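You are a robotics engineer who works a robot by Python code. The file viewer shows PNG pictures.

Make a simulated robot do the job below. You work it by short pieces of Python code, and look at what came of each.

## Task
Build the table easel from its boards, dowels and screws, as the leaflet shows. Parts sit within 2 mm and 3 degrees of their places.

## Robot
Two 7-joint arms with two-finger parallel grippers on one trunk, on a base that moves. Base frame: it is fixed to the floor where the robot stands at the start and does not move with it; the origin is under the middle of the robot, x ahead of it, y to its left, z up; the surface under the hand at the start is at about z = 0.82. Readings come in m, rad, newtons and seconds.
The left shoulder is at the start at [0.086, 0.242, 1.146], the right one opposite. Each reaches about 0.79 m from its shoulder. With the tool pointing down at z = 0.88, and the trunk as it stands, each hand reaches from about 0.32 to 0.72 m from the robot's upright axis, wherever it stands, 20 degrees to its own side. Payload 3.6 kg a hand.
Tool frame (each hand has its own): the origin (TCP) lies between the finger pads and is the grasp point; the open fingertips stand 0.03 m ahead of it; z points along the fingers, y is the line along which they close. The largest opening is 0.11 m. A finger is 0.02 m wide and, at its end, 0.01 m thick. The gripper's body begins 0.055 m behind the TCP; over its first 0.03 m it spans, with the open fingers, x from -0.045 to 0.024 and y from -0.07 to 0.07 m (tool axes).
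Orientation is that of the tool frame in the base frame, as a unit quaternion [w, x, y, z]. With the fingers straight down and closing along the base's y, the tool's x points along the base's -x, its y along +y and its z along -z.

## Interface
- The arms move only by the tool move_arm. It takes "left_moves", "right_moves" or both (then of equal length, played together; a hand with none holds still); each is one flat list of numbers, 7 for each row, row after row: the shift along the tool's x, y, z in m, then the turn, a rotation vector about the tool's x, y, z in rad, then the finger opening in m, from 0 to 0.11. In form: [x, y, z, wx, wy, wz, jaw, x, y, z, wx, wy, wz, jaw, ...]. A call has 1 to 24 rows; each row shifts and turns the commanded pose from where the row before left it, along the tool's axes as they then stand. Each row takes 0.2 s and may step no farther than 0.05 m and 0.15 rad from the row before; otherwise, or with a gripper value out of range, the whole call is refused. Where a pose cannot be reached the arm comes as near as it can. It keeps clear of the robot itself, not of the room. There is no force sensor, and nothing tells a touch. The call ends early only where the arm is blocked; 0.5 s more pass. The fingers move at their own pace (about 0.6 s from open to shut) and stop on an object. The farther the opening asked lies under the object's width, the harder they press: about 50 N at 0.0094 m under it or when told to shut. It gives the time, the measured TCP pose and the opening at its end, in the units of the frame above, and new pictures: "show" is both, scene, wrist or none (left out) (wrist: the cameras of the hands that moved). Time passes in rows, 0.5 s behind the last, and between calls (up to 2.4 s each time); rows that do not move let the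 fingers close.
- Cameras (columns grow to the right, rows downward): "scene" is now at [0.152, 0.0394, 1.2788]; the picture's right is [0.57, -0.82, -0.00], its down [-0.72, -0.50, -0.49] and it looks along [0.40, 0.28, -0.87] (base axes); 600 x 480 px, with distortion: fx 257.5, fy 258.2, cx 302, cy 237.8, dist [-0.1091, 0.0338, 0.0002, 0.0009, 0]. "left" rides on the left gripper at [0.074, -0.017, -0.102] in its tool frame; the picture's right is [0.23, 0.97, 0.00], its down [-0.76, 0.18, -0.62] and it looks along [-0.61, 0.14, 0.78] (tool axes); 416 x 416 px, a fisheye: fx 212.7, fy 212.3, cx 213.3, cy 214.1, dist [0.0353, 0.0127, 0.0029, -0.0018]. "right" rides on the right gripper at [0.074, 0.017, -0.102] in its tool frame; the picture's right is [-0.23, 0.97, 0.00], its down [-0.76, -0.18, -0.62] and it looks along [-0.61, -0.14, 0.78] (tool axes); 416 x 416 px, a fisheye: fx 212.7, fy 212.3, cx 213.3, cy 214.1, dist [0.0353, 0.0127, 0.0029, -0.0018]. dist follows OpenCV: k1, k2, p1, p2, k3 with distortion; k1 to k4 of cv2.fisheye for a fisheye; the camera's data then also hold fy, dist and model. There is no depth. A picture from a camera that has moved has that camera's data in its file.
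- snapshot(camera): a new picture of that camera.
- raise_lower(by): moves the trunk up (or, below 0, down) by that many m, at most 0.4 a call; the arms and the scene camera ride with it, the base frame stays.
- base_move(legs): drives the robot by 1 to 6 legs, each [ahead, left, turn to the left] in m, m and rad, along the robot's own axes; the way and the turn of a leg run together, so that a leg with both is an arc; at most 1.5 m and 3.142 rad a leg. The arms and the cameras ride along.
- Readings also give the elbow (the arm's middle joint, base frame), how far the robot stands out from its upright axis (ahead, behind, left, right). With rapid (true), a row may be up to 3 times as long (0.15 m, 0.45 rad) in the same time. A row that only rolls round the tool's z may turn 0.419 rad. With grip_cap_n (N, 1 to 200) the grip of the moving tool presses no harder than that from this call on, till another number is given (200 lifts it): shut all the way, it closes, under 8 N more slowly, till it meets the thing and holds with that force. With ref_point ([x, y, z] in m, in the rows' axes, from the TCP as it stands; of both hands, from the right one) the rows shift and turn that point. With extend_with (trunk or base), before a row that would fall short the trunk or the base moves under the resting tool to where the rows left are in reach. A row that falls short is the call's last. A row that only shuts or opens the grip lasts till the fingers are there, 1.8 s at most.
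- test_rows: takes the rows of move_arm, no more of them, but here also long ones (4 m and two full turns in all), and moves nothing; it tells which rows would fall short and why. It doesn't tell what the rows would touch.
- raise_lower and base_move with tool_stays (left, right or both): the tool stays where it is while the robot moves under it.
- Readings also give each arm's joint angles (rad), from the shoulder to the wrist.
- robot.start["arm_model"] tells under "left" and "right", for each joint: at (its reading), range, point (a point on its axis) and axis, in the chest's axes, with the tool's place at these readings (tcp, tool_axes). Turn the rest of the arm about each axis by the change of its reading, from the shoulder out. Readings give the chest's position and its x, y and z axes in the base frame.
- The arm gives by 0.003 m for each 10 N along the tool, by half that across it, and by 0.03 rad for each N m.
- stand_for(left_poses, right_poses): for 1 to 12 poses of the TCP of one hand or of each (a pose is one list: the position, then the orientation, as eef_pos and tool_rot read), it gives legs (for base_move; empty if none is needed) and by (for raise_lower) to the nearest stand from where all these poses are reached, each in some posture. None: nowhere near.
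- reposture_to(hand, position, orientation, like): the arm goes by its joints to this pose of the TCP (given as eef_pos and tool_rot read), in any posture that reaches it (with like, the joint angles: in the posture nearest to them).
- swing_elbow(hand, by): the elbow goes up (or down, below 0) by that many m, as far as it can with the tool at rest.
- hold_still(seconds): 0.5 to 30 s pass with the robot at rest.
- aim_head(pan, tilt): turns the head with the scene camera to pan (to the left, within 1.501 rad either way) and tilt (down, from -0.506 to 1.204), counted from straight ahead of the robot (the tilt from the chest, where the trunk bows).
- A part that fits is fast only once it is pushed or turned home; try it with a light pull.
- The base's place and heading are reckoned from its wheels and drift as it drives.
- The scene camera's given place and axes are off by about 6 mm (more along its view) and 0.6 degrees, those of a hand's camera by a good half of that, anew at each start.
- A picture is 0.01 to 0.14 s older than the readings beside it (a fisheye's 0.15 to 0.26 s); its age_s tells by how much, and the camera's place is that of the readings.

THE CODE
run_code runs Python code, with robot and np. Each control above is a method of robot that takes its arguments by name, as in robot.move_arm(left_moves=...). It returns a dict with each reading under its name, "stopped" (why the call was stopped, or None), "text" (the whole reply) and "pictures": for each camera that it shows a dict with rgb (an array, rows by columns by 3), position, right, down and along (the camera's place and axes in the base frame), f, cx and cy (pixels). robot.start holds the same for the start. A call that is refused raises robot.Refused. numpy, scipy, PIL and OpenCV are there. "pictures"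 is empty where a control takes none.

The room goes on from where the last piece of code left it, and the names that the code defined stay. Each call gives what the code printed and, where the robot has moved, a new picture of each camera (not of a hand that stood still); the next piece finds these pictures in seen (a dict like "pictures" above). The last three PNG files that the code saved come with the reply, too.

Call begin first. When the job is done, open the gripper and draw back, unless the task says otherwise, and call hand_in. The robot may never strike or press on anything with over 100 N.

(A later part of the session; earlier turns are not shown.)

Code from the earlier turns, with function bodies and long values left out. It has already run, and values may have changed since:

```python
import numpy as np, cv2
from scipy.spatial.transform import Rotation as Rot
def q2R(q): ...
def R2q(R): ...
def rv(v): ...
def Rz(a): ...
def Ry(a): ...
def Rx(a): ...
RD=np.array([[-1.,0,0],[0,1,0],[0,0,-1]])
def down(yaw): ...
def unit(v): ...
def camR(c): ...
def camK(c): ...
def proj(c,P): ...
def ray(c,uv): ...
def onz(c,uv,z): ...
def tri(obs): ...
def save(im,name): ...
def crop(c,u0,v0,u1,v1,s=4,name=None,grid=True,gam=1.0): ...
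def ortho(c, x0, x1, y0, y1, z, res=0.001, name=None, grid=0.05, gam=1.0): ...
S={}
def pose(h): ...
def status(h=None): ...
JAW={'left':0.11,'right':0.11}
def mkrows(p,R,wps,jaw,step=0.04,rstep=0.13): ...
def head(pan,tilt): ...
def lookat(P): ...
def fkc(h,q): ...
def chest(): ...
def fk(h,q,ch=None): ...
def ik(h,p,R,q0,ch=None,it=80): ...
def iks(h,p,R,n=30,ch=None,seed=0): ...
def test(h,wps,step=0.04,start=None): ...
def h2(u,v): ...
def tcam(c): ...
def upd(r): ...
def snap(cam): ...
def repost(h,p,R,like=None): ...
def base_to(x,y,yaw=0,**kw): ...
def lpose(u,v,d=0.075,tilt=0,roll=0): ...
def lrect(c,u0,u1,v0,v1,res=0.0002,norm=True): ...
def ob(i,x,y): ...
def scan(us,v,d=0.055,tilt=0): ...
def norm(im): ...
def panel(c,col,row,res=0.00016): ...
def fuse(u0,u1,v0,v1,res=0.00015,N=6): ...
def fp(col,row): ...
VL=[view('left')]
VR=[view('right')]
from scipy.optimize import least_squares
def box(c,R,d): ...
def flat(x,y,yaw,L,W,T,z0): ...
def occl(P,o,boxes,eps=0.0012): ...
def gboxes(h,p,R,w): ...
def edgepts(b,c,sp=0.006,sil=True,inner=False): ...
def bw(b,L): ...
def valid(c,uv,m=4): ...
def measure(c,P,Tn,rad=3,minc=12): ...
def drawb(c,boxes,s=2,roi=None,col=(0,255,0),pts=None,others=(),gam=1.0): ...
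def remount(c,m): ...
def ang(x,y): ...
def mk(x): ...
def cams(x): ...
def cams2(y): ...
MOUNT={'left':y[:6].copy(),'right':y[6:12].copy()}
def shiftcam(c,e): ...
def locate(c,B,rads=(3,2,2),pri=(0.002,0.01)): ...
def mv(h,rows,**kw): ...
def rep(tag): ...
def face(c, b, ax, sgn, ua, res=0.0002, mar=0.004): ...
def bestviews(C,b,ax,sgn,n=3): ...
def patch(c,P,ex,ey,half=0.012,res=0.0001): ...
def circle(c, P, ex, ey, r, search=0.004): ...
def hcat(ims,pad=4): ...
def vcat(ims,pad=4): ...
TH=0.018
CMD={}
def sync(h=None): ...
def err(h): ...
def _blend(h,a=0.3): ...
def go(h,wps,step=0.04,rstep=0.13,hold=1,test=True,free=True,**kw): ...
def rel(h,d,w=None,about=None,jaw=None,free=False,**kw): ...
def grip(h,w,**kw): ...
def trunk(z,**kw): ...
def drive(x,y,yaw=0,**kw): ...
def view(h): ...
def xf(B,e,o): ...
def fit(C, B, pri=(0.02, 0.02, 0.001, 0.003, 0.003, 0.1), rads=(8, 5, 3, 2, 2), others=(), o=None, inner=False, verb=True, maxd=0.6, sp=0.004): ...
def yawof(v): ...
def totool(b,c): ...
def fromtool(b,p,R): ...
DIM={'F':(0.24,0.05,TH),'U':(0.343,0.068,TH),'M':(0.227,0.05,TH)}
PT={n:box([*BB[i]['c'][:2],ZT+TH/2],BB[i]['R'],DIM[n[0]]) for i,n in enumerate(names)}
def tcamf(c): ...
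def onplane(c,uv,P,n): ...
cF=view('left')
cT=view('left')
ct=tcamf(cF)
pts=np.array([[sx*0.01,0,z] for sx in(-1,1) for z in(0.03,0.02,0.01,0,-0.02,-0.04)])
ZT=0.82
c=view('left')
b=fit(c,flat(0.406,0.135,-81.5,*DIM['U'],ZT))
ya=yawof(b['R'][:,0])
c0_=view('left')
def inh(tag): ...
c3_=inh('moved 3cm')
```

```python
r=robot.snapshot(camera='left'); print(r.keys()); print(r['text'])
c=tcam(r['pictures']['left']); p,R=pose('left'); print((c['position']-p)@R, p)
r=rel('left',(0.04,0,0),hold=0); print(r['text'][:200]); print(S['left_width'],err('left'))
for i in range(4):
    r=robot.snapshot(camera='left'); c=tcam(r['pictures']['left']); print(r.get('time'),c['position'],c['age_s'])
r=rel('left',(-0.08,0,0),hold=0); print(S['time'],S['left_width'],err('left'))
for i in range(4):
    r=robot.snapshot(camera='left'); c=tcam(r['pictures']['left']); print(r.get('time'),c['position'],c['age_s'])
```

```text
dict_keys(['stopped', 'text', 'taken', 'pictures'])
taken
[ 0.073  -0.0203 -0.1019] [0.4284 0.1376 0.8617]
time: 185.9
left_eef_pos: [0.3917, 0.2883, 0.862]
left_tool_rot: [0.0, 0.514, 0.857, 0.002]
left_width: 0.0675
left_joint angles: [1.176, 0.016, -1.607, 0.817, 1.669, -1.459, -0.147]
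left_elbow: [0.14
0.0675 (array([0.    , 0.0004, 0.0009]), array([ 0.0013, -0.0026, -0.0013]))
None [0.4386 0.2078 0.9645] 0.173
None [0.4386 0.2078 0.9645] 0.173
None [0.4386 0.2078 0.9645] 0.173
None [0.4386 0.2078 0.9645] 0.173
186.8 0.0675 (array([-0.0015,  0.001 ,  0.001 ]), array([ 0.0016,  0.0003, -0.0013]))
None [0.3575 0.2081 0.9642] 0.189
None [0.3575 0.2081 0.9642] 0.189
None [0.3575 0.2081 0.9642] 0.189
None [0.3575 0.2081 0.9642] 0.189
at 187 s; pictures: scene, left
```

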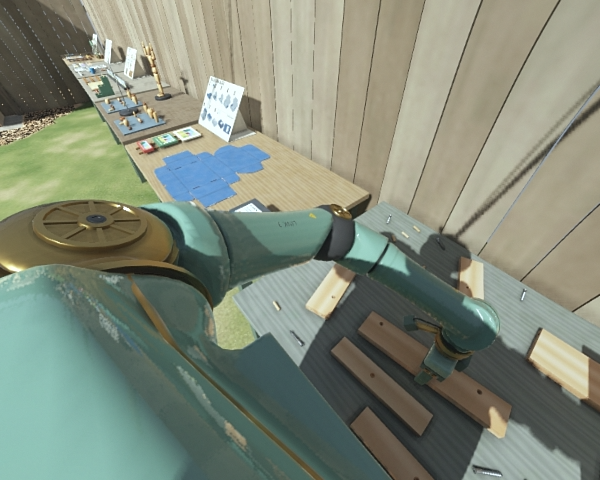

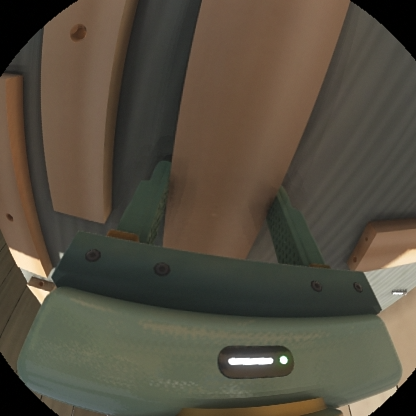

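```python
for h,V in(('left',VL),('right',VR)):
    D=np.array([(c['position']-c['tp'])@c['tR'] for c in V]); Rm=Rot.from_matrix([c['tR'].T@camR(c) for c in V]); m=Rm.mean()
    print(h,D.mean(0),D.std(0),np.median(D,0),((Rm*m.inv()).as_rotvec().std(0)*1e3).round(1)); print(m.as_matrix().T)
NOM={}
for h,V,sg in(('left',VL,-1),('right',VR,1)):
    NOM[h]=(np.array([0.074,sg*0.0173,-0.102]),Rot.from_matrix([c['tR'].T@camR(c) for c in V]).mean().as_matrix())
helpers9 = r'''
def view(h):
    c=snap(h); tR=camR(c)@NOM[h][1].T; U,_,V=np.linalg.svd(tR); tR=U@V; tp=c['position']-tR@NOM[h][0]
    c=remount(c,MOUNT[h]); c['tp'],c['tR']=tp,tR; c['hand']=h; c['w']=S[h+'_width']; o='right' if h=='left' else 'left'
    c['G']=gboxes(h,tp,tR,c['w'])+gboxes(o,*pose(o),S[o+'_width']); return c
def tcamf(c):
    d=dict(c); d['position']=(c['position']-c['tp'])@c['tR']
    for k in('right','down','along'): d[k]=c[k]@c['tR']
    d['G']=[totool(g,c) for g in c.get('G',[])]; d['tp']=np.zeros(3); d['tR']=np.eye(3); return d
def onplane(c,uv,P,n):
    D=ray(c,uv); t=((np.array(P)-c['position'])@np.array(n))/(D@np.array(n)); return c['position']+D*t[:,None]
_go=go
def go(h,*a,**k):
    w0=S[h+'_width']; j0=JAW[h]; r=_go(h,*a,**k)
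    if j0==JAW[h] and w0>j0+0.002 and abs(S[h+'_width']-w0)>0.002: print('GRIP CHANGED',h,w0,S[h+'_width']); raise RuntimeError('grip changed')
    return r
'''
open('helpers9.py','w').write(helpers9); exec(helpers9)
f=PT['F1']; ya=yawof(f['R'][:,0])
rel('left',(0,0,0.018),step=0.02)
go('left',[((f['c'][0],f['c'][1],0.882),down(ya))],step=0.025)
go('left',[((f['c'][0],f['c'][1],ZT+TH+0.0305),down(ya))],step=0.01,free=False); print(err('left')); status('left')
grip('left',0.09)
go('left',[((f['c'][0],f['c'][1],0.96),None)],hold=2)
c=view('left'); PT['U1']=fit(c,box(f['c']+[0,0,TH],f['R'],DIM['U']))
```

```text
left [ 0.074  -0.0172 -0.1021] [0.0005 0.0008 0.0011] [ 0.074  -0.0173 -0.1024] [1.9 1.2 1. ]
[[ 0.2273  0.9738 -0.0003]
 [-0.762   0.1776 -0.6228]
 [-0.6064  0.1418  0.7824]]
right [ 0.0732  0.0174 -0.102 ] [0.0008 0.001  0.0009] [ 0.0733  0.0177 -0.1017] [1.  0.6 0.9]
[[-0.2276  0.9738 -0.0007]
 [-0.7613 -0.1784 -0.6234]
 [-0.6072 -0.1414  0.7819]]
(array([ 0.001 , -0.0006,  0.0063]), array([0.002 , 0.004 , 0.0024]))
left p [0.2768 0.1898 0.8748] x [-0.067  0.998  0.002] z [-0.004  0.002 -1.   ] w 0.0675 q [ 1.16  0.47 -1.81  1.88  1.46 -1.54  0.49] elb [0.247  0.4624 1.1578]
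t 189.7 base [-0.0579  0.1059  0.0019] chest [-0.0297  0.1019  1.2976] stopped None
  fit n 121/121 med 0.05 in 1.00 e [ 0.5  0.   0.8  0.2 -0.1  5.3] sd [ 1.4 20.   0.4  2.7  3.   1.1]
at 192 s; pictures: scene, left
```

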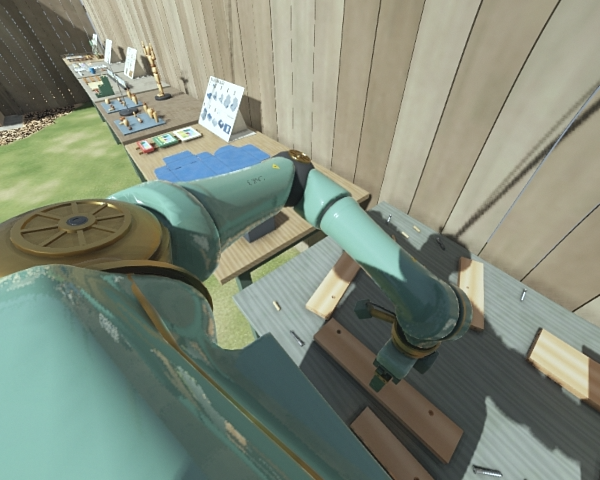

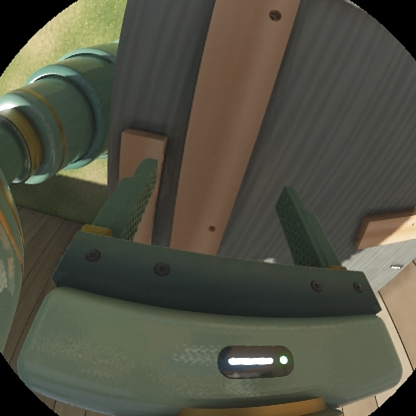

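```python
b=PT['U1']; ya=yawof(b['R'][:,0])
go('left',[((b['c'][0],b['c'][1],ZT+TH+0.031),down(ya))],step=0.025); print(grip('left',0.0))
Hb=box([0,0,0.022],RD,DIM['U'])
def inh(tag):
    global Hb
    c=tcamf(view('left')); Hb=fit(c,Hb,pri=(0.003,0.003,0.005,0.02,0.05,0.02),rads=(6,4,3,2),verb=False)
    print(tag,S['time'],S['left_width'],(Hb['c']*1e3).round(1),(Rot.from_matrix(Hb['R']@RD).as_rotvec()*1e3).round(0),(err('left')[0]*1e3).round(1)); return c
inh('gripped')
rel('left',(0,0,0.012)); inh('lifted')
rel('left',(0,0.025,0)); inh('along +')
rel('left',(0,-0.025,0)); inh('along -')
rel('left',(0,0,0),w=(0,0,0.06)); inh('turn +')
rel('left',(0,0,0),w=(0,0,-0.06)); inh('turn -')
rel('left',(0,0,0.02),step=0.02); inh('up')
rel('left',(0,0,-0.02),step=0.01); inh('down')
```

```text
0.0675
gripped 193.7 0.0675 [-0.  -0.4 21.6] [-0. -1. -2.] [-0.5 -0.5  0.5]
lifted 194.4 0.0675 [-0.  -0.4 21.6] [-0.  1. -2.] [-0.8 -0.4 -0.9]
along + 195.4 0.0675 [-0.  -0.4 21.6] [-0.  0. -2.] [-0.9 -1.5  0.1]
along - 196.3 0.0675 [-0.  -0.4 21.6] [-0.  1. -1.] [ 0.9 -1.5  0.5]
turn + 196.8 0.0675 [-0.  -0.4 21.6] [-0.  0. -2.] [ 1.8 -0.9  0.3]
turn - 197.2 0.0675 [-0.  -0.4 21.6] [-0.  0. -1.] [ 0.1 -0.8  0.2]
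up 197.9 0.0675 [-0.  -0.3 21.6] [-0.  0. -2.] [-0.6  0.5  1. ]
down 198.9 0.0675 [-0.  -0.4 21.6] [-0.  0. -2.] [ 1.  -1.   1.5]
at 199 s; pictures: scene, left
```

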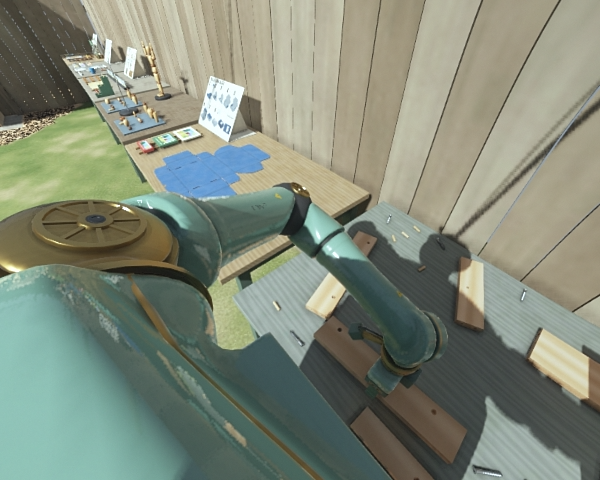

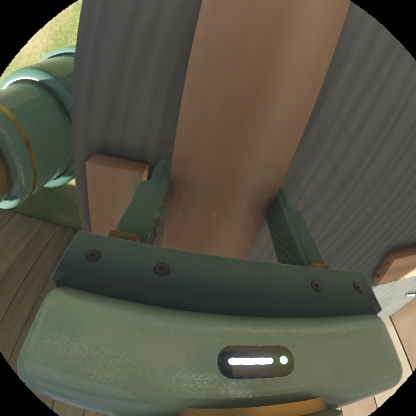

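```python
for i in range(6):
    rel('left',(0,0,-0.003),hold=1); print(round(CMD['left'][0][2],4),round(pose('left')[0][2],4))
    if err('left')[0][2]>0.002: break
inh('down')
grip('left',0.09)
go('left',[((b['c'][0],b['c'][1],0.96),None),((0.33,0.40,1.05),down(-10))])
status()
cS=head(-0.1,0.8)
```

```text
0.8775 0.8774
0.8745 0.8753
0.8715 0.8712
0.8685 0.8684
0.8655 0.8678
down 201.6 0.0675 [-0.  -0.4 21.5] [-0. -0. -2.] [-0.4 -0.9  2.3]
left p [0.3309 0.4005 1.0505] x [-0.985  0.17  -0.003] z [ 0.002 -0.007 -1.   ] w 0.0894 q [ 1.62  1.14 -1.75  2.1   1.98 -1.69  1.3 ] elb [0.1437 0.6174 1.2903]
right p [ 0.2636 -0.3086  1.0997] x [-0.94   0.34  -0.004] z [ 0.003 -0.003 -1.   ] w 0.1098 q [ 1.18  1.61 -1.14  2.22  2.15 -1.86  1.56] elb [ 0.0116 -0.4508  1.3025]
t 205.6 base [-0.0578  0.1058  0.0019] chest [-0.0279  0.1018  1.2975] stopped None
at 207 s; pictures: scene, left
```

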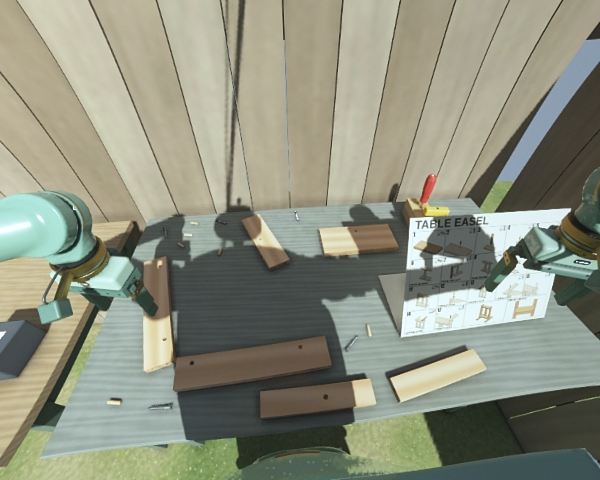

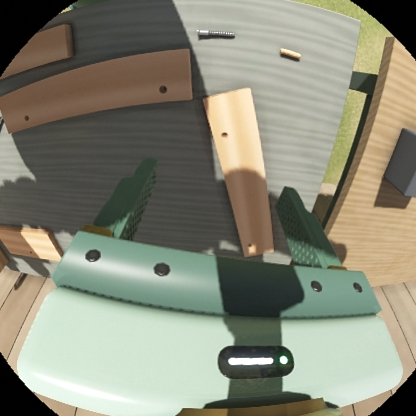

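```python
go('left',[((0.27,0.42,1.0),down(-90))],hold=2); c=view('left')
def side(c,y0,x0=-0.35,x1=0.35,z0=0.2,z1=1.1,res=0.0015):
    xs=np.arange(x0,x1,res); zs=np.arange(z1,z0,-res); Z,X=np.meshgrid(zs,xs,indexing='ij')
    P=np.stack([X.ravel(),np.full(X.size,y0),Z.ravel()],1); uv=proj(c,P).reshape(len(zs),len(xs),2).astype(np.float32)
    im=cv2.remap(c['rgb'],uv[...,0],uv[...,1],cv2.INTER_CUBIC)
    for x in np.arange(np.ceil(x0*10),x1*10)/10:
        for z in np.arange(np.ceil(z0*10),z1*10)/10:
            q=(int((x-x0)/res),int((z1-z)/res)); cv2.drawMarker(im,q,(0,255,255),cv2.MARKER_CROSS,5,1); cv2.putText(im,'%.1f'%z,(0,q[1]),0,0.35,(255,255,0),1)
        cv2.putText(im,'%.1f'%x,(q[0]-10,10),0,0.35,(255,255,0),1)
    return im
a=side(c,0.106)
go('left',[((0.25,0.40,1.0),down(-120)@Ry(-15))],hold=2); c2=view('left')
save(hcat([a,side(c2,0.106)]),'a.png'); status('left')
```

```text
left p [0.2511 0.4009 0.9999] x [ 0.482  0.835 -0.266] z [-0.131 -0.231 -0.964] w 0.0894 q [ 1.36  1.34 -1.69  2.21  1.96 -1.44 -0.86] elb [0.0845 0.6409 1.271 ]
t 211.5 base [-0.0578  0.1058  0.0019] chest [-0.0287  0.1018  1.2987] stopped None
at 211 s; pictures: scene, left, a.png
```

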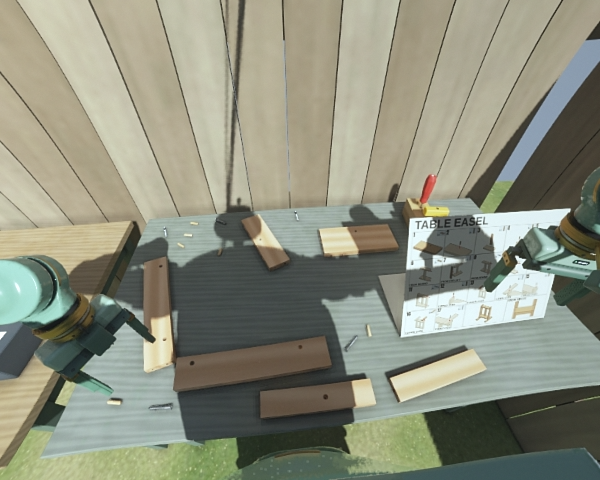

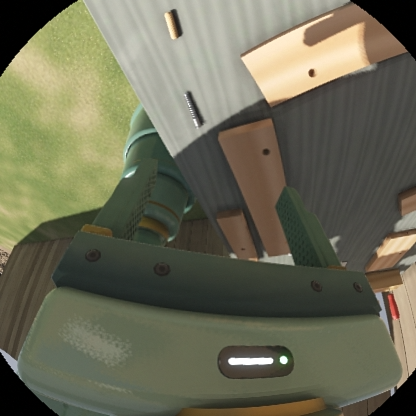

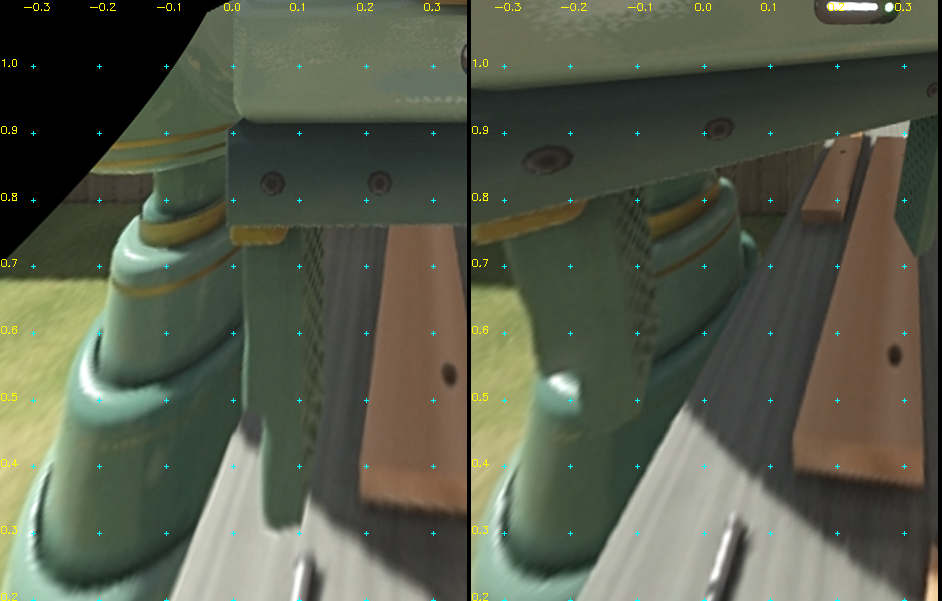

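```python
go('left',[((0.30,0.45,1.08),down(10))])
drive(-0.25,0.05,0)
cS=head(-0.1,0.95)
ortho(cS,-0.1,0.6,-1.0,1.0,0.0,0.0016,'o.png',0.1,gam=0.7)
```

```text
at 218 s; pictures: scene, right, left, o.png
```

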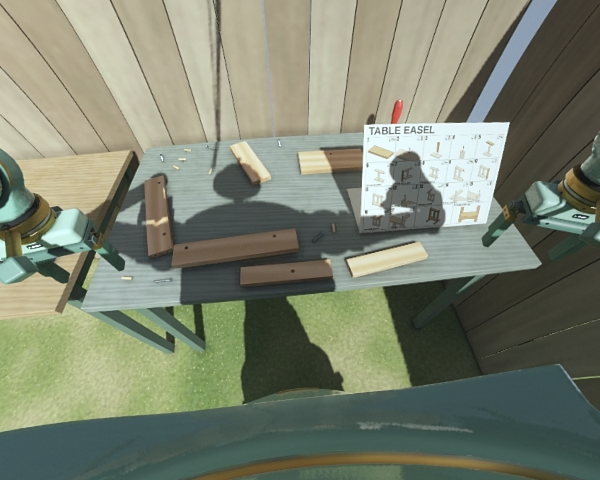

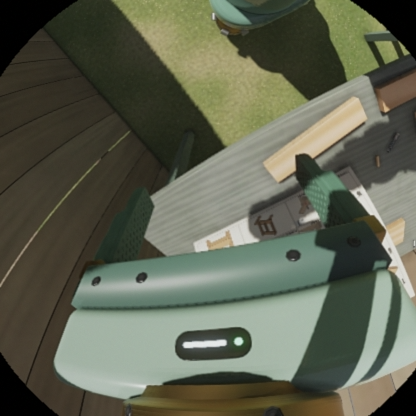

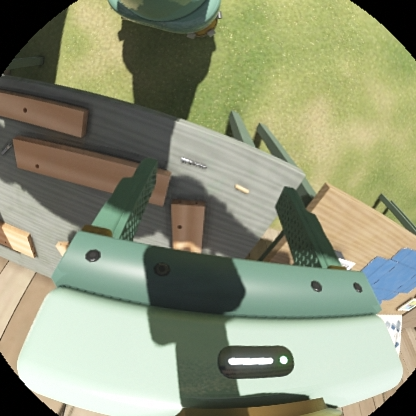

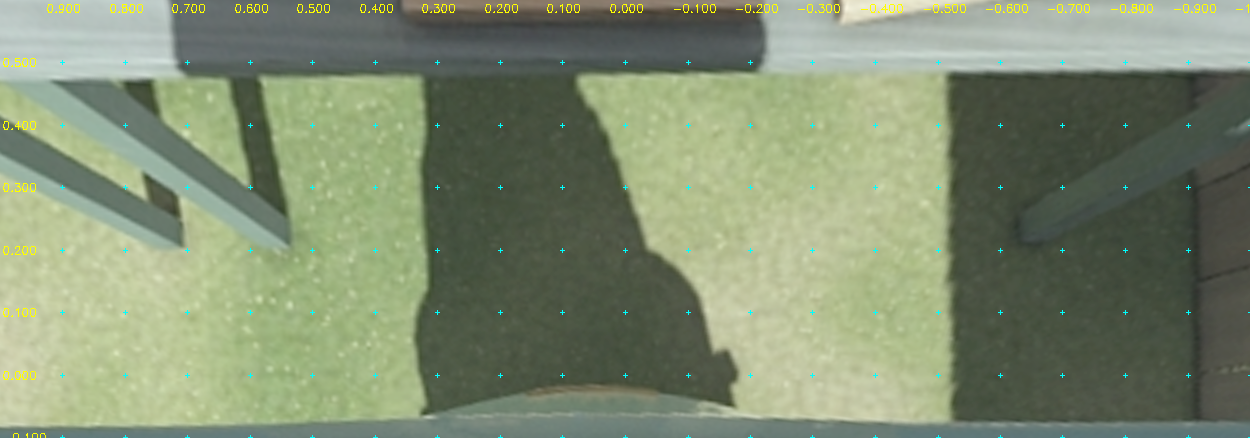

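```python
def bp(x,y,z):
    b=S['robot x, y, heading']; return np.array([b[0],b[1],0])+Rz(np.degrees(b[2]))@np.array([x,y,z])
def bR(yaw): return down(np.degrees(S['robot x, y, heading'][2])+yaw)
go('left',[(bp(0.24,0.46,1.1),bR(30))])
drive(-0.01,-0.08,-40); status()
go('left',[((0.56,0.0,1.02),down(-40))],hold=2); status('left')
c=view('left')
ortho(c,0.45,0.85,-0.4,0.3,0.838,0.0007,'o.png')
```

```text
left p [0.4721 0.1218 1.0992] x [-0.984  0.176  0.004] z [-0.005 -0.003 -1.   ] w 0.0894 q [ 1.62  1.92 -1.62  2.3   2.12 -1.85  1.49] elb [0.3131 0.3613 1.3029]
right p [-0.0317 -0.5985  1.1014] x [-0.5    0.866 -0.003] z [ 0.    -0.003 -1.   ] w 0.1098 q [ 1.16  1.61 -1.15  2.22  2.13 -1.83  1.54] elb [-0.3141 -0.5459  1.3063]
t 224.7 base [-0.0081 -0.0774 -0.6921] chest [ 0.0088 -0.0948  1.3039] stopped None
left p [ 0.5607 -0.0002  1.0188] x [-0.771  0.637 -0.003] z [-0.    -0.004 -1.   ] w 0.0894 q [ 1.5   1.36 -1.72  1.88  1.92 -1.56  1.  ] elb [0.4396 0.252  1.2893]
t 226.3 base [-0.0081 -0.0774 -0.6901] chest [ 0.0086 -0.0936  1.305 ] stopped None
at 226 s; pictures: scene, right, left, o.png
```

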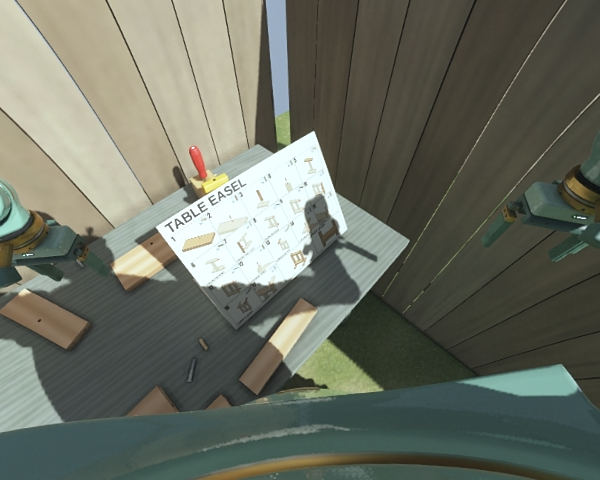

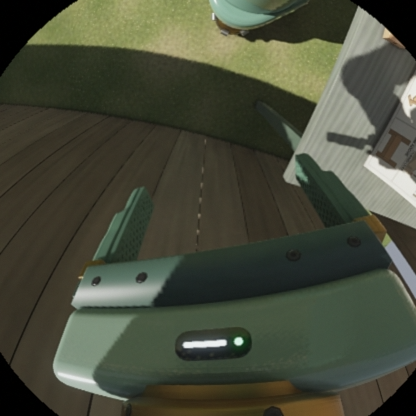

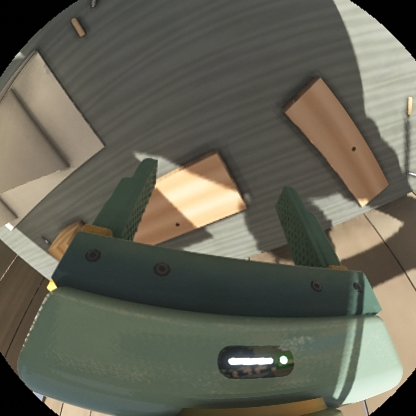

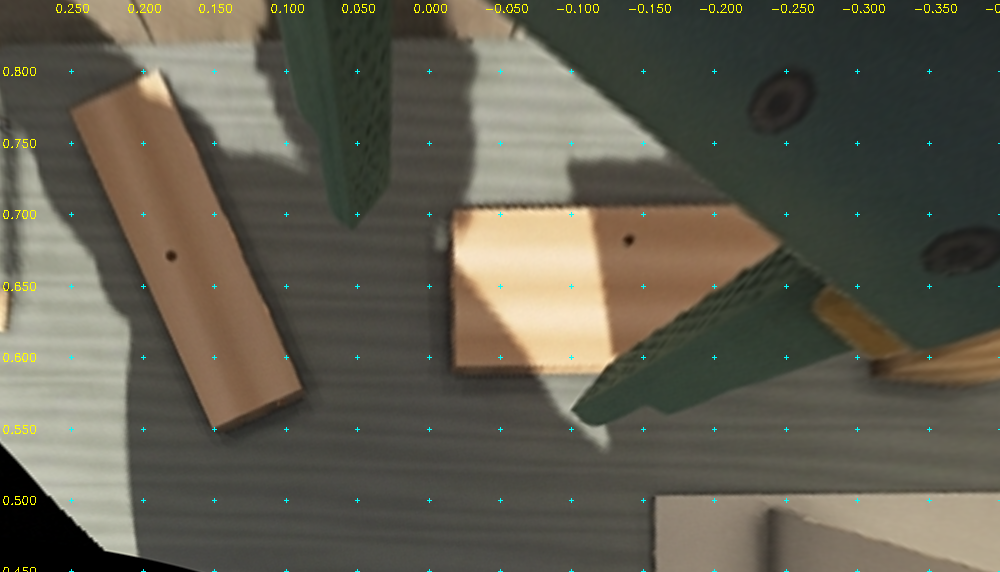

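```python
VV=[c]
go('left',[((0.66,-0.10,1.0),down(-10))],hold=2); VV.append(view('left')); status('left')
go('left',[((0.67,0.0,1.0),down(20))],hold=2); VV.append(view('left'))
go('left',[((0.68,0.12,1.0),down(0))],hold=2); VV.append(view('left'))
def fitdims(C,b,rads=(8,5,3,2,2)):
    x=np.r_[b['c'][:2],yawof(b['R'][:,0]),b['d'][:2],np.zeros(2*len(C))]
    mkb=lambda x,i: flat(x[0]+x[5+2*i],x[1]+x[6+2*i],x[2],x[3],x[4],TH,ZT)
    for rad in rads:
        obs=[]
        for i,c in enumerate(C):
            bb=mkb(x,i); L,T=edgepts(bb,c,0.003); P=bw(bb,L); m=~occl(P,c['position'],c['G'],-0.003)&valid(c,proj(c,P))
            if m.sum()<3: continue
            q,n,ok,g=measure(c,P[m],T[m]@bb['R'].T,rad); obs.append((i,L[m][ok],q[ok],n[ok]))
        def res(x):
            r=np.concatenate([((proj(C[i],bw(mkb(x,i),L))-q)*n).sum(1) for i,L,q,n in obs]); return np.r_[np.sign(r)*np.sqrt(np.log1p((r/max(.3,rad/5))**2))*0.5,x[5:]/0.001]
        x=least_squares(res,x,x_scale=np.r_[1e-3,1e-3,0.3,np.ones(len(x)-3)*1e-3]).x
    print(x); return flat(*x[:5],TH,ZT)
PT['L']=fitdims(VV,flat(0.65,-0.14,90,0.245,0.11,TH,ZT)); PT['T']=fitdims(VV,flat(0.675,0.17,24,0.245,0.068,TH,ZT))
for n,g in(('L',(0.682,-0.14)),('T',(0.671,0.181))):
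    b=PT[n]
    for c in VV[1:]:
        Q,s_,im=circle(c,(*g,ZT+TH),b['R'][:,0],b['R'][:,1],0.004); print(n,((Q-b['c'])@b['R']*1e3).round(1),round(s_,2))
save(hcat([drawb(c,[PT['L'],PT['T']],1) for c in VV[1:]]),'a.png')
```

```text
left p [ 0.6614 -0.0985  1.0006] x [-0.985  0.172 -0.004] z [ 0.004  0.001 -1.   ] w 0.0894 q [ 1.5   0.9  -1.74  1.21  2.03 -1.53  1.28] elb [0.49   0.113  1.2726]
t 227.9 base [-0.0081 -0.0774 -0.6901] chest [ 0.0099 -0.0938  1.3064] stopped None
[ 0.6502 -0.1413 90.744   0.2437  0.1089  0.0003 -0.0011 -0.0006  0.0018 -0.0002 -0.0001  0.0006 -0.0006]
[ 0.6759  0.1701 24.1742  0.2432  0.0678  0.0001  0.0007 -0.0009  0.0013  0.0007 -0.0003  0.     -0.0016]
L [  1.6 -30.8   9. ] 0.55
L [  0.1 -31.2   9. ] 0.61
L [ -0. -32.   9.] 0.6
T [-1.  11.7  9. ] 0.37
T [-0.5  9.7  9. ] 0.29
T [-0.5  9.7  9. ] 0.41
at 231 s; pictures: scene, left, a.png
```

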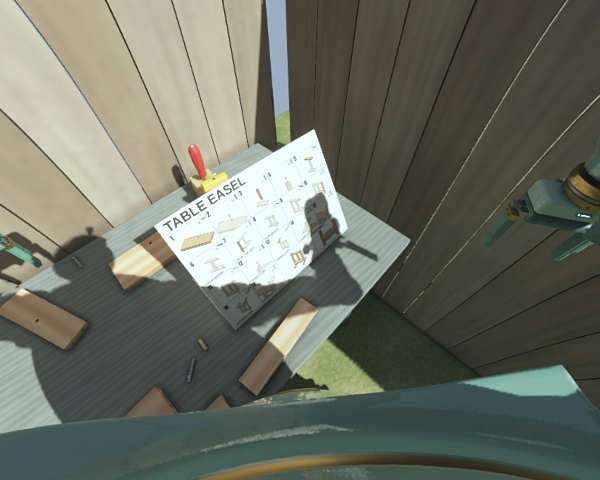

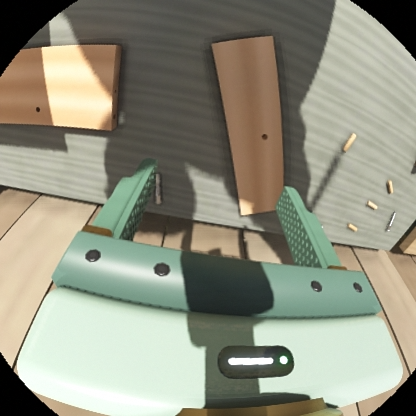

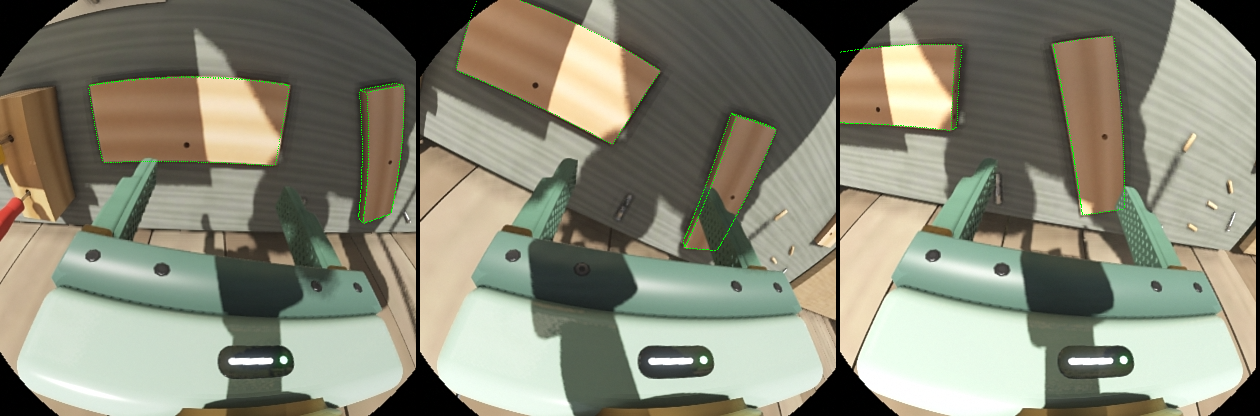

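```python
DIM['L']=(0.244,0.109,TH); DIM['T']=(0.244,0.068,TH)
def outline(b,n=60):
    t=np.linspace(-1,1,n); o=np.ones(n); L=np.vstack([np.c_[t,o,0*o],np.c_[t,-o,0*o],np.c_[o,t,0*o],np.c_[-o,t,0*o]]); return bw(b,L)
def bdist(P,b):
    q=np.abs((P-b['c'])@b['R'])-b['d']/2; return (np.linalg.norm(np.maximum(q,0),axis=1)+np.minimum(q.max(1),0))
LB=box((0.405,-0.38,0.83),np.eye(3),(0.21,0.445,0.03))
path=[(0.65,-0.141,0),(0.61,-0.11,12),(0.55,-0.035,27),(0.47,0.06,22),(0.43,0.15,0)]
for a,b_ in zip(path[:-1],path[1:]):
    o=[]
    for t in np.linspace(0,1,6):
        x,y,w=np.array(a)*(1-t)+np.array(b_)*t; P=outline(flat(x,y,90+w,*DIM['L'],ZT)); o.append([bdist(P,LB).min(),bdist(P,PT['T']).min()])
    print(np.min(o,0))
def touch(h,d,step=0.0015,lim=0.0025,n=12,verb=True):
    d=unit(d)
    for i in range(n):
        rel(h,d*step,hold=0); e=-err(h)[0]@d
        if e>lim: break
    if verb: print('  touch',i,pose(h)[0],'give %.1f'%(e*1e3))
    return e>lim
go('left',[((0.65,-0.141,0.92),down(0.7),0.10),((0.65,-0.141,ZT+TH+0.036),None)],step=0.03); status('left')
touch('left',(0,0,-1),lim=0.003); z=CMD['left'][0][2]
go('left',[((0.61,-0.11,z),down(12.7))],step=0.012,rstep=0.05,free=False,hold=2); print(err('left'))
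c=view('left'); b=fit(c,flat(0.61,-0.11,102.7,*DIM['L'],ZT),rads=(12,8,5,3,2)); print(b['c'],yawof(b['R'][:,0]))
```

```text
[0.0532 0.0796]
[0.0367 0.0177]
[0.0288 0.0278]
[0.084  0.0526]
left p [ 0.65   -0.1425  0.874 ] x [-1.    -0.015  0.001] z [-0.001  0.006 -1.   ] w 0.0994 q [ 1.27  0.64 -1.73  0.86  1.94 -1.29  1.31] elb [0.4723 0.0475 1.1986]
t 234.3 base [-0.0081 -0.0774 -0.6901] chest [ 0.0107 -0.0951  1.299 ] stopped None
  touch 5 [ 0.649  -0.1408  0.8682] give 3.2
(array([ 0.0014, -0.0002,  0.0032]), array([ 0.0017, -0.0041, -0.0051]))
  fit n 99/99 med 0.06 in 0.95 e [  18.3  -16.3   -1.4   -0.1   -0.1 -132.5] sd [0.1 0.4 0.2 3.  2.8 1.3]
[ 0.6283 -0.1263  0.8276] 95.10997782776613
at 239 s; pictures: scene, left
```

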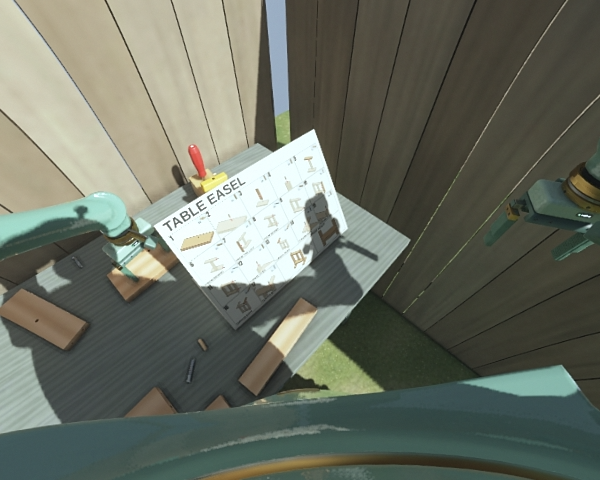

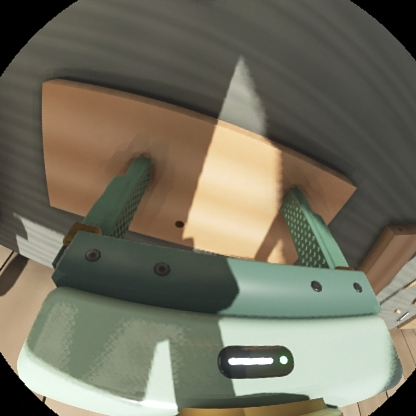

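```python
PT['L']=b; PT['L']['c'][2]=ZT+TH/2
rel('left',(0,0,0.08)); 
def pickboard(h,name,yaw,off=0.0,depth=0.0312,zb=ZT,refit=True,jaw=None,zup=0.10):
    b=PT[name]; w=b['d'][1]; jaw=jaw or min(0.11,w+0.028)
    p=b['c']+b['R'][:,0]*off
    go(h,[((p[0],p[1],zb+zup+0.03),down(yaw),jaw)],hold=2)
    if refit:
        c=view(h); b=fit(c,b,pri=(0.004,0.004,0.001,0.003,0.003,0.05)); PT[name]=b
        p=b['c']+b['R'][:,0]*off; d=(yawof(b['R'][:,0])-yaw+90)%180-90; yaw+=d
    go(h,[((p[0],p[1],zb+0.06),down(yaw)),((p[0],p[1],zb+depth),None,None,0.015)],free=False)
    print(' at',pose(h)[0],'grip',grip(h,0.0))
    c=view(h); Hb=fit(tcamf(c),totool(b,c),pri=(0.002,0.003,0.003,0.01,0.01,0.02),rads=(5,3,2),verb=False); print(' in hand',(Hb['c']*1e3).round(1))
    return Hb
def recheck(h,Hb,tag=''):
    c=tcamf(view(h)); H2=fit(c,Hb,pri=(0.003,0.003,0.005,0.03,0.05,0.02),rads=(7,4,3,2),verb=False)
    print(' in hand',tag,S[h+'_width'],(H2['c']*1e3).round(1),'turned',(Rot.from_matrix(H2['R']@Hb['R'].T).as_rotvec()*1e3).round(0)); return H2
Hb=pickboard('left','T',24.2)
rel('left',(0,0,0.03),step=0.015); Hb=recheck('left',Hb)
u=PT['U2']; p=CMD['left'][0]
go('left',[((0.52,0.25,p[2]),down(20))],step=0.02); Hb=recheck('left',Hb)
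go('left',[((u['c'][0],u['c'][1],p[2]),down(17.7))],step=0.02); Hb=recheck('left',Hb); status('left')
```

```text
fit n 130/130 med 0.07 in 1.00 e [ 0.6 -0.7  1.8  0.2  0.5 -1.6] sd [0.2 0.1 0.5 3.  2.8 1.3]
 at [0.6783 0.1699 0.8509] grip 0.0677
 in hand [ 1.3 -0.3 20.8]
 in hand  0.0677 [ 1.3 -0.3 20.9] turned [ 0.  2. -0.]
 in hand  0.0677 [ 1.3 -0.3 20.9] turned [-0.  0.  0.]
 in hand  0.0677 [ 1.3 -0.3 20.8] turned [-0.  0.  0.]
left p [0.452  0.4618 0.8822] x [-0.951 -0.308 -0.003] z [ 0.002  0.002 -1.   ] w 0.0677 q [ 1.46  1.96 -2.46  1.25  2.37 -0.74  0.13] elb [0.2845 0.3692 1.2931]
t 252.2 base [-0.0081 -0.0774 -0.6901] chest [ 0.0098 -0.0957  1.2986] stopped None
at 252 s; pictures: scene, left
```

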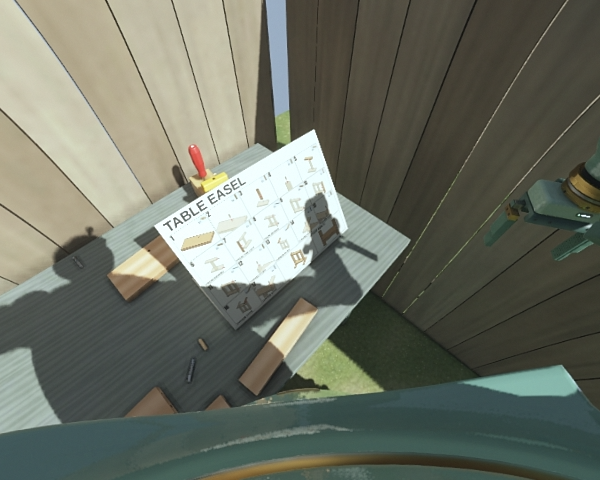

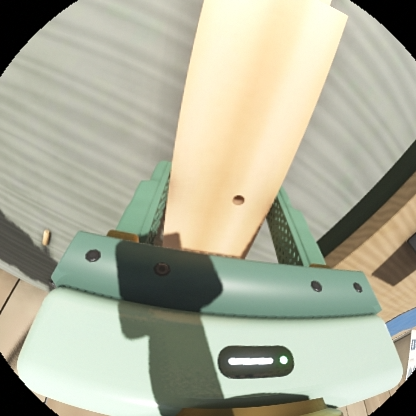

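```python
rel('left',(0,0,-0.008),step=0.01); touch('left',(0,0,-1),lim=0.0015); p,R=pose('left'); PT['T']=fromtool(Hb,p,R); print(PT['T']['c'])
grip('left',0.095); rel('left',(0,0,0.07),free=True)
b=PT['L']
go('left',[((0.55,0.2,0.94),down(10),0.08),((b['c'][0],b['c'][1]+0.01,0.92),down(5)),((b['c'][0],b['c'][1]+0.01,ZT+TH+0.034),None,None,0.025)])
touch('left',(0,0,-1),step=0.003,lim=0.007)
rel('left',(-0.004,0.05,0),step=0.01,hold=2); print(err('left'))
c=view('left'); b2=fit(c,box(b['c']+[-0.003,0.04,0],b['R'],b['d']),rads=(20,12,8,5,3,2)); print(b2['c'],yawof(b2['R'][:,0]))
```

```text
touch 5 [0.4508 0.4609 0.8674] give 2.9
[0.4498 0.4603 0.8466]
  touch 3 [ 0.6262 -0.1162  0.868 ] give 7.8
(array([-0.0006, -0.0034,  0.0083]), array([ 0.0024, -0.0015, -0.0005]))
  fit n 108/108 med 0.05 in 0.98 e [ 0.5  2.7 -1.3 -0.1 -0.5  4.8] sd [0.1 0.3 0.2 3.  2.7 1.1]
[ 0.6258 -0.0836  0.8277] 95.38455085930363
at 267 s; pictures: scene, left
```

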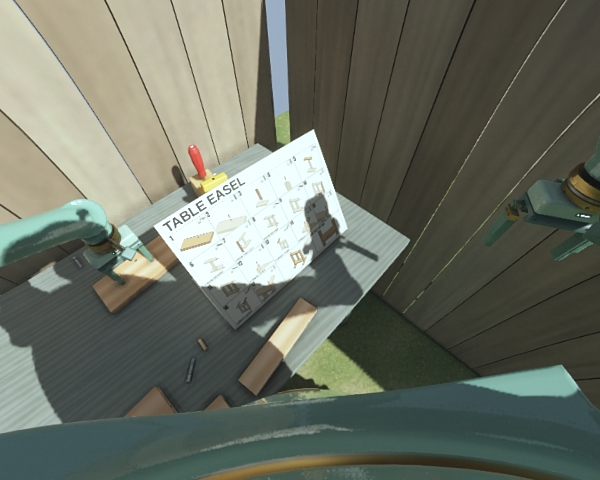

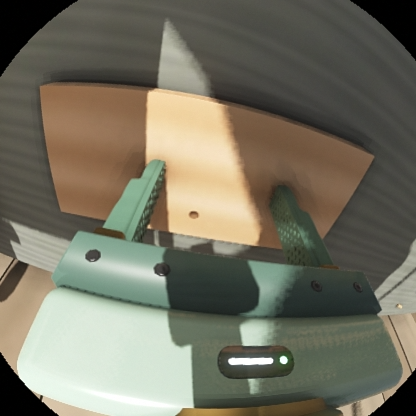

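```python
PT['L']=b2
def slide(to,yaw):
    b=PT['L']; d=np.r_[np.array(to)-b['c'][:2],0]; w=np.radians(yaw-yawof(b['R'][:,0]))
    rel('left',d,w=(0,0,w),about=b['c'],step=0.012,rstep=0.03,hold=2); print((err('left')[0]*1e3).round(1))
    c=view('left'); b=fit(c,flat(to[0],to[1],yaw,*DIM['L'],ZT),rads=(20,12,8,5,3,2)); PT['L']=b; print(b['c'],yawof(b['R'][:,0]),((b['c']-c['tp'])*1e3).round(0))
slide((0.60,0.02),93)
slide((0.52,0.10),90)
slide((0.43,0.15),90)
rel('left',(0,0,0.012),step=0.006); go('left',[((0.47,0.15,0.97),down(0))],hold=2)
c=view('left'); PT['L']=fit(c,PT['L']); print(PT['L']['c'],yawof(PT['L']['R'][:,0]))
```

```text
[ 1.  -3.1  8.3]
  fit n 99/106 med 0.30 in 0.71 e [ 3.6 -1.3 -0.1  0.1  0.2 -4. ] sd [0.1 0.4 0.2 3.  2.8 1.5]
[0.6036 0.0187 0.8289] 92.77337045471987 [  4. -15. -39.]
[ 2.3 -3.8  6.3]
  fit n 100/104 med 0.04 in 0.96 e [ 6.2  1.5 -0.1 -0.1 -0.3 52.6] sd [0.1 0.3 0.2 3.  2.8 1.3]
[0.5262 0.1015 0.8289] 93.0161736474598 [  7. -14. -39.]
[ 3.5 -2.8  8.3]
  fit n 105/105 med 0.06 in 0.99 e [-2.7  1.2 -0.4 -0.1  0.  29.5] sd [0.1 0.3 0.2 3.  2.8 1.2]
[0.4273 0.1512 0.8286] 91.68825303109597 [  5. -14. -39.]
  fit n 176/176 med 0.06 in 1.00 e [-1.2  2.6 -0.2  0.9 -0.2 -0.2] sd [0.1 0.2 0.2 2.6 2.8 1.2]
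[0.426  0.1538 0.8284] 91.67636115607365
at 277 s; pictures: scene, left
```

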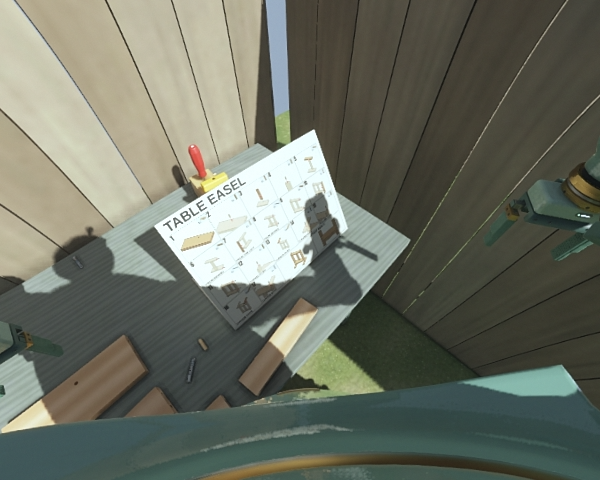

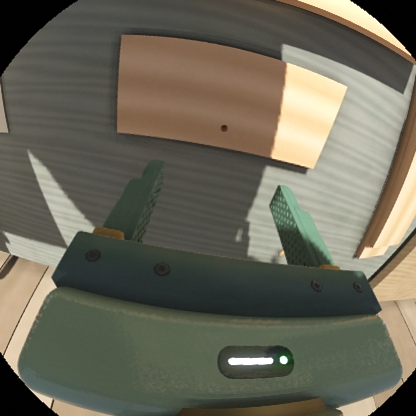

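```python
go('left',[(bp(0.30,0.40,1.08),bR(20))])
drive(-0.09,0.13,0); status()
go('right',[((0.28,-0.15,1.02),down(0)),((0.37,-0.05,0.90),down(0),0.04)],hold=2); c=view('right'); status('right')
ortho(c,0.27,0.38,-0.12,0.0,0.824,0.00015,'o.png',0.01,gam=0.8)
```

```text
left p [0.2107 0.5282 1.0815] x [-0.943 -0.334 -0.004] z [ 0.004  0.002 -1.   ] w 0.0797 q [ 1.1   1.65 -1.16  2.29  2.05 -1.74  1.54] elb [-0.0345  0.6796  1.3068]
right p [ 0.222  -0.2879  1.1015] x [-0.936  0.353 -0.004] z [ 0.004 -0.001 -1.   ] w 0.1098 q [ 1.14  1.61 -1.11  2.22  2.15 -1.85  1.55] elb [-0.0338 -0.4255  1.3002]
t 282.1 base [-0.0909  0.1277 -0.0091] chest [-0.066   0.1278  1.298 ] stopped None
right p [ 0.3691 -0.0494  0.899 ] x [-1.    -0.003  0.002] z [-0.002  0.    -1.   ] w 0.0399 q [ 0.97  0.56 -1.27  1.54  1.58 -1.78  1.46] elb [ 0.1758 -0.2567  1.1334]
t 285.4 base [-0.0909  0.1277 -0.0091] chest [-0.0659  0.1277  1.298 ] stopped None
at 285 s; pictures: scene, right, left, o.png
```

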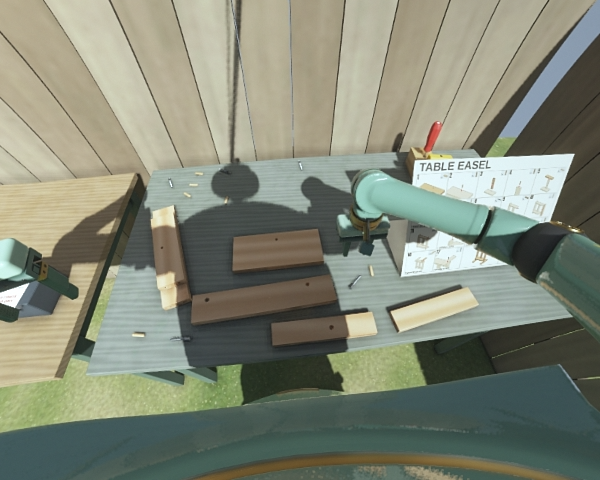

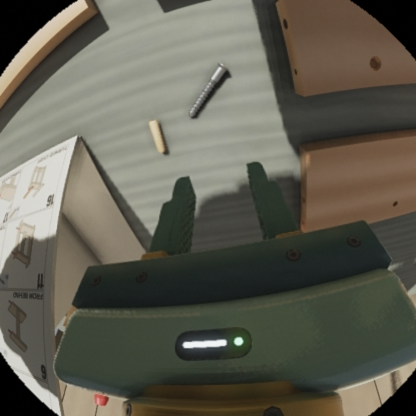

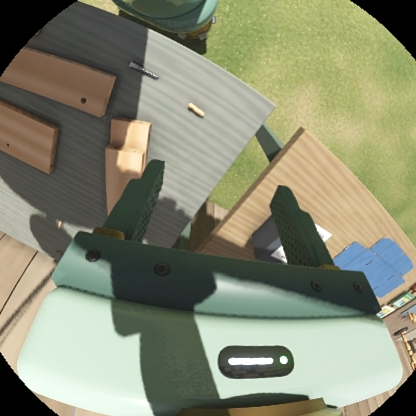

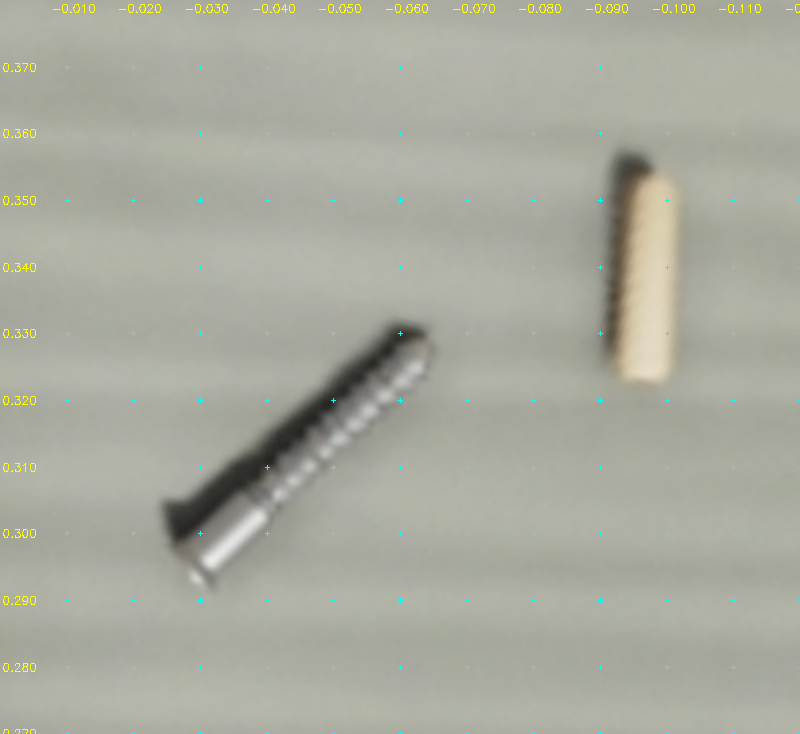

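```python
helpers10 = r'''
def cylpts(cen,a,o,L=0.03,r=0.004,ch=0.001):
    v=o-cen; s=unit(np.cross(a,v)); f=np.cross(s,a); P=[];T=[]
    for sg in(-1,1):
        for t in np.linspace(-L/2+0.003,L/2-0.003,int(L/0.0015)): P.append(cen+a*t+s*r*sg); T.append(a)
        far=sg*(v@a)<L/2     # this end's face is turned away
        for th in np.linspace(-0.8,0.8,5):
            k=1 if far else -1
            P.append(cen+a*sg*(L/2-ch*0.5)+(r-ch*0.5)*(k*f*np.cos(th)+s*np.sin(th))); T.append(-k*f*np.sin(th)+s*np.cos(th))
    return np.array(P),np.array(T)
def chroma(c):
    f=c['rgb'].astype(np.float32); w=(f[...,0]-f[...,2]+0.7*(f[...,0]-f[...,1]))/(f.mean(2)+25)*200
    d=dict(c); d['f32']=np.dstack([w,w,w]); return d
def cyldist(P,cen,a,L=0.03,r=0.004):
    t=(P-cen)@a; rr=np.linalg.norm(P-cen-t[:,None]*a,axis=1); return np.maximum(np.abs(t)-L/2,rr-r)
def fitcyl(C,cen,a,pri=(0.003,0.003,0.0005),pa=(0.1,0.1,0.005),L=0.03,r=0.004,rads=(5,3,2,2),chrom=True,verb=True,hide=None):
    # pri: sigmas of the centre; pa: sigmas of the axis' parts
    if isinstance(C,dict): C=[C]
    if chrom: C=[chroma(c) for c in C]
    cen=np.array(cen,float); a=unit(a); e=np.zeros(6); pri=np.r_[pri,pa]
    for rad in rads:
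        obs=[]
        for c in C:
            P,T=cylpts(cen+e[:3],unit(a+e[3:]),c['position'],L,r); m=valid(c,proj(c,P))
            if hide is not None: m&=~occl(P,c['position'],hide,-0.0008)
            q,n,ok,g=measure(c,P,T,rad,minc=8); obs.append((c,m&ok,q,n))
        def raw(e): return np.concatenate([((proj(c,cylpts(cen+e[:3],unit(a+e[3:]),c['position'],L,r)[0])-q)*n).sum(1)[m] for c,m,q,n in obs])
        def res(e):
            x=raw(e); return np.r_[np.sign(x)*np.sqrt(np.log1p((x/max(0.5,rad/4))**2))*0.8,e/pri]
        e=least_squares(res,e,x_scale=np.r_[[1e-3]*3,[0.03]*3]).x
    x=raw(e)
    if verb: print('  cyl n %d med %.2f'%(len(x),np.median(np.abs(x))),'c',((cen+e[:3])*1e3).round(1),'a',unit(a+e[3:]).round(3))
    return cen+e[:3],unit(a+e[3:])
def drawc(c,cen,a,L=0.03,r=0.004,s=6,half=45,gam=0.75,pts=None):
    u,v=proj(c,cen)[0].astype(int); H,W=c['rgb'].shape[:2]; u=int(np.clip(u,half,W-half)); v=int(np.clip(v,half,H-half))
    im=drawb(c,[],s,(u-half,v-half,u+half,v+half),gam=gam,pts=pts)
    for x,y in (proj(c,cylpts(np.array(cen),unit(a),c['position'],L,r)[0])-[u-half,v-half]+0.5)*s-0.5: cv2.circle(im,(int(round(x)),int(round(y))),1,(0,255,0),-1)
    return im
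def fingers(p,R,w):
    return [box(p+R@np.array([0,s*(w/2+0.005),-0.012]),R,(0.02,0.01,0.084)) for s in(-1,1)]
def frame(z,x):
    z=unit(z); x=np.array(x,float); x=unit(x-z*(x@z)); return np.stack([x,np.cross(z,x),z],1)
'''
open('helpers10.py','w').write(helpers10); exec(helpers10)
print(onz(c,[(79,137),(153,238)],0.821))
cen,a=fitcyl(c,(0.338,-0.097,0.824),(1,0,0)); save(drawc(c,cen,a),'a.png')
H=np.array([0.30,0.13,1.03]); k=np.sqrt(.5)
for nm,h,R in [('A cam up','right',frame((0,k,-k),(0,k,k))),('A cam down','right',frame((0,k,-k),(0,-k,-k))),('B','left',frame((0,-k,-k),(-1,0,0))),('B2','left',frame((0,-k,-k),(1,0,0))),
               ('A2 cam up','left',frame((0,-k,-k),(0,-k,k))),('A2 cam down','left',frame((0,-k,-k),(0,k,-k))),('B','right',frame((0,k,-k),(-1,0,0)))]:
    q,e=ik(h,H-R[:,2]*0.03,R,[1.2,0.6,-1.4,1.7,1.7,-1.5,0.7]); print(nm,h,q.round(2),round(e,4),fk(h,q)[2][3])
```

```text
[[ 0.3135 -0.1744  0.821 ]
 [ 0.4564 -0.1516  0.821 ]]
  cyl n 49 med 0.50 c [337.2 -97.4 824.2] a [ 1.    -0.015  0.   ]
A cam up right [ 1.29  0.7  -1.53  1.99  1.78 -0.89  2.97] 0.0001 [ 0.194  -0.2938  1.2115]
A cam down right [ 1.04  0.66 -1.22  1.99  1.75 -1.16 -0.12] 0.0 [ 0.1739 -0.2846  1.1559]
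B left [ 1.08  0.7  -1.27  2.01  1.75 -1.1   1.44] 0.0 [0.1782 0.5475 1.1679]
B2 left [ 1.12  0.71 -1.32  2.01  1.76 -1.06 -1.71] 0.0001 [0.1814 0.5495 1.1767]
A2 cam up left [ 1.29  0.73 -1.53  2.01  1.78 -0.89  2.97] 0.0001 [0.1939 0.5536 1.2123]
A2 cam down left [ 1.03  0.69 -1.21  2.01  1.75 -1.15 -0.12] 0.0 [0.1744 0.5448 1.1582]
B right [ 1.08  0.67 -1.28  1.99  1.75 -1.11  1.44] 0.0 [ 0.1779 -0.2874  1.1661]
at 285 s; pictures: a.png
```

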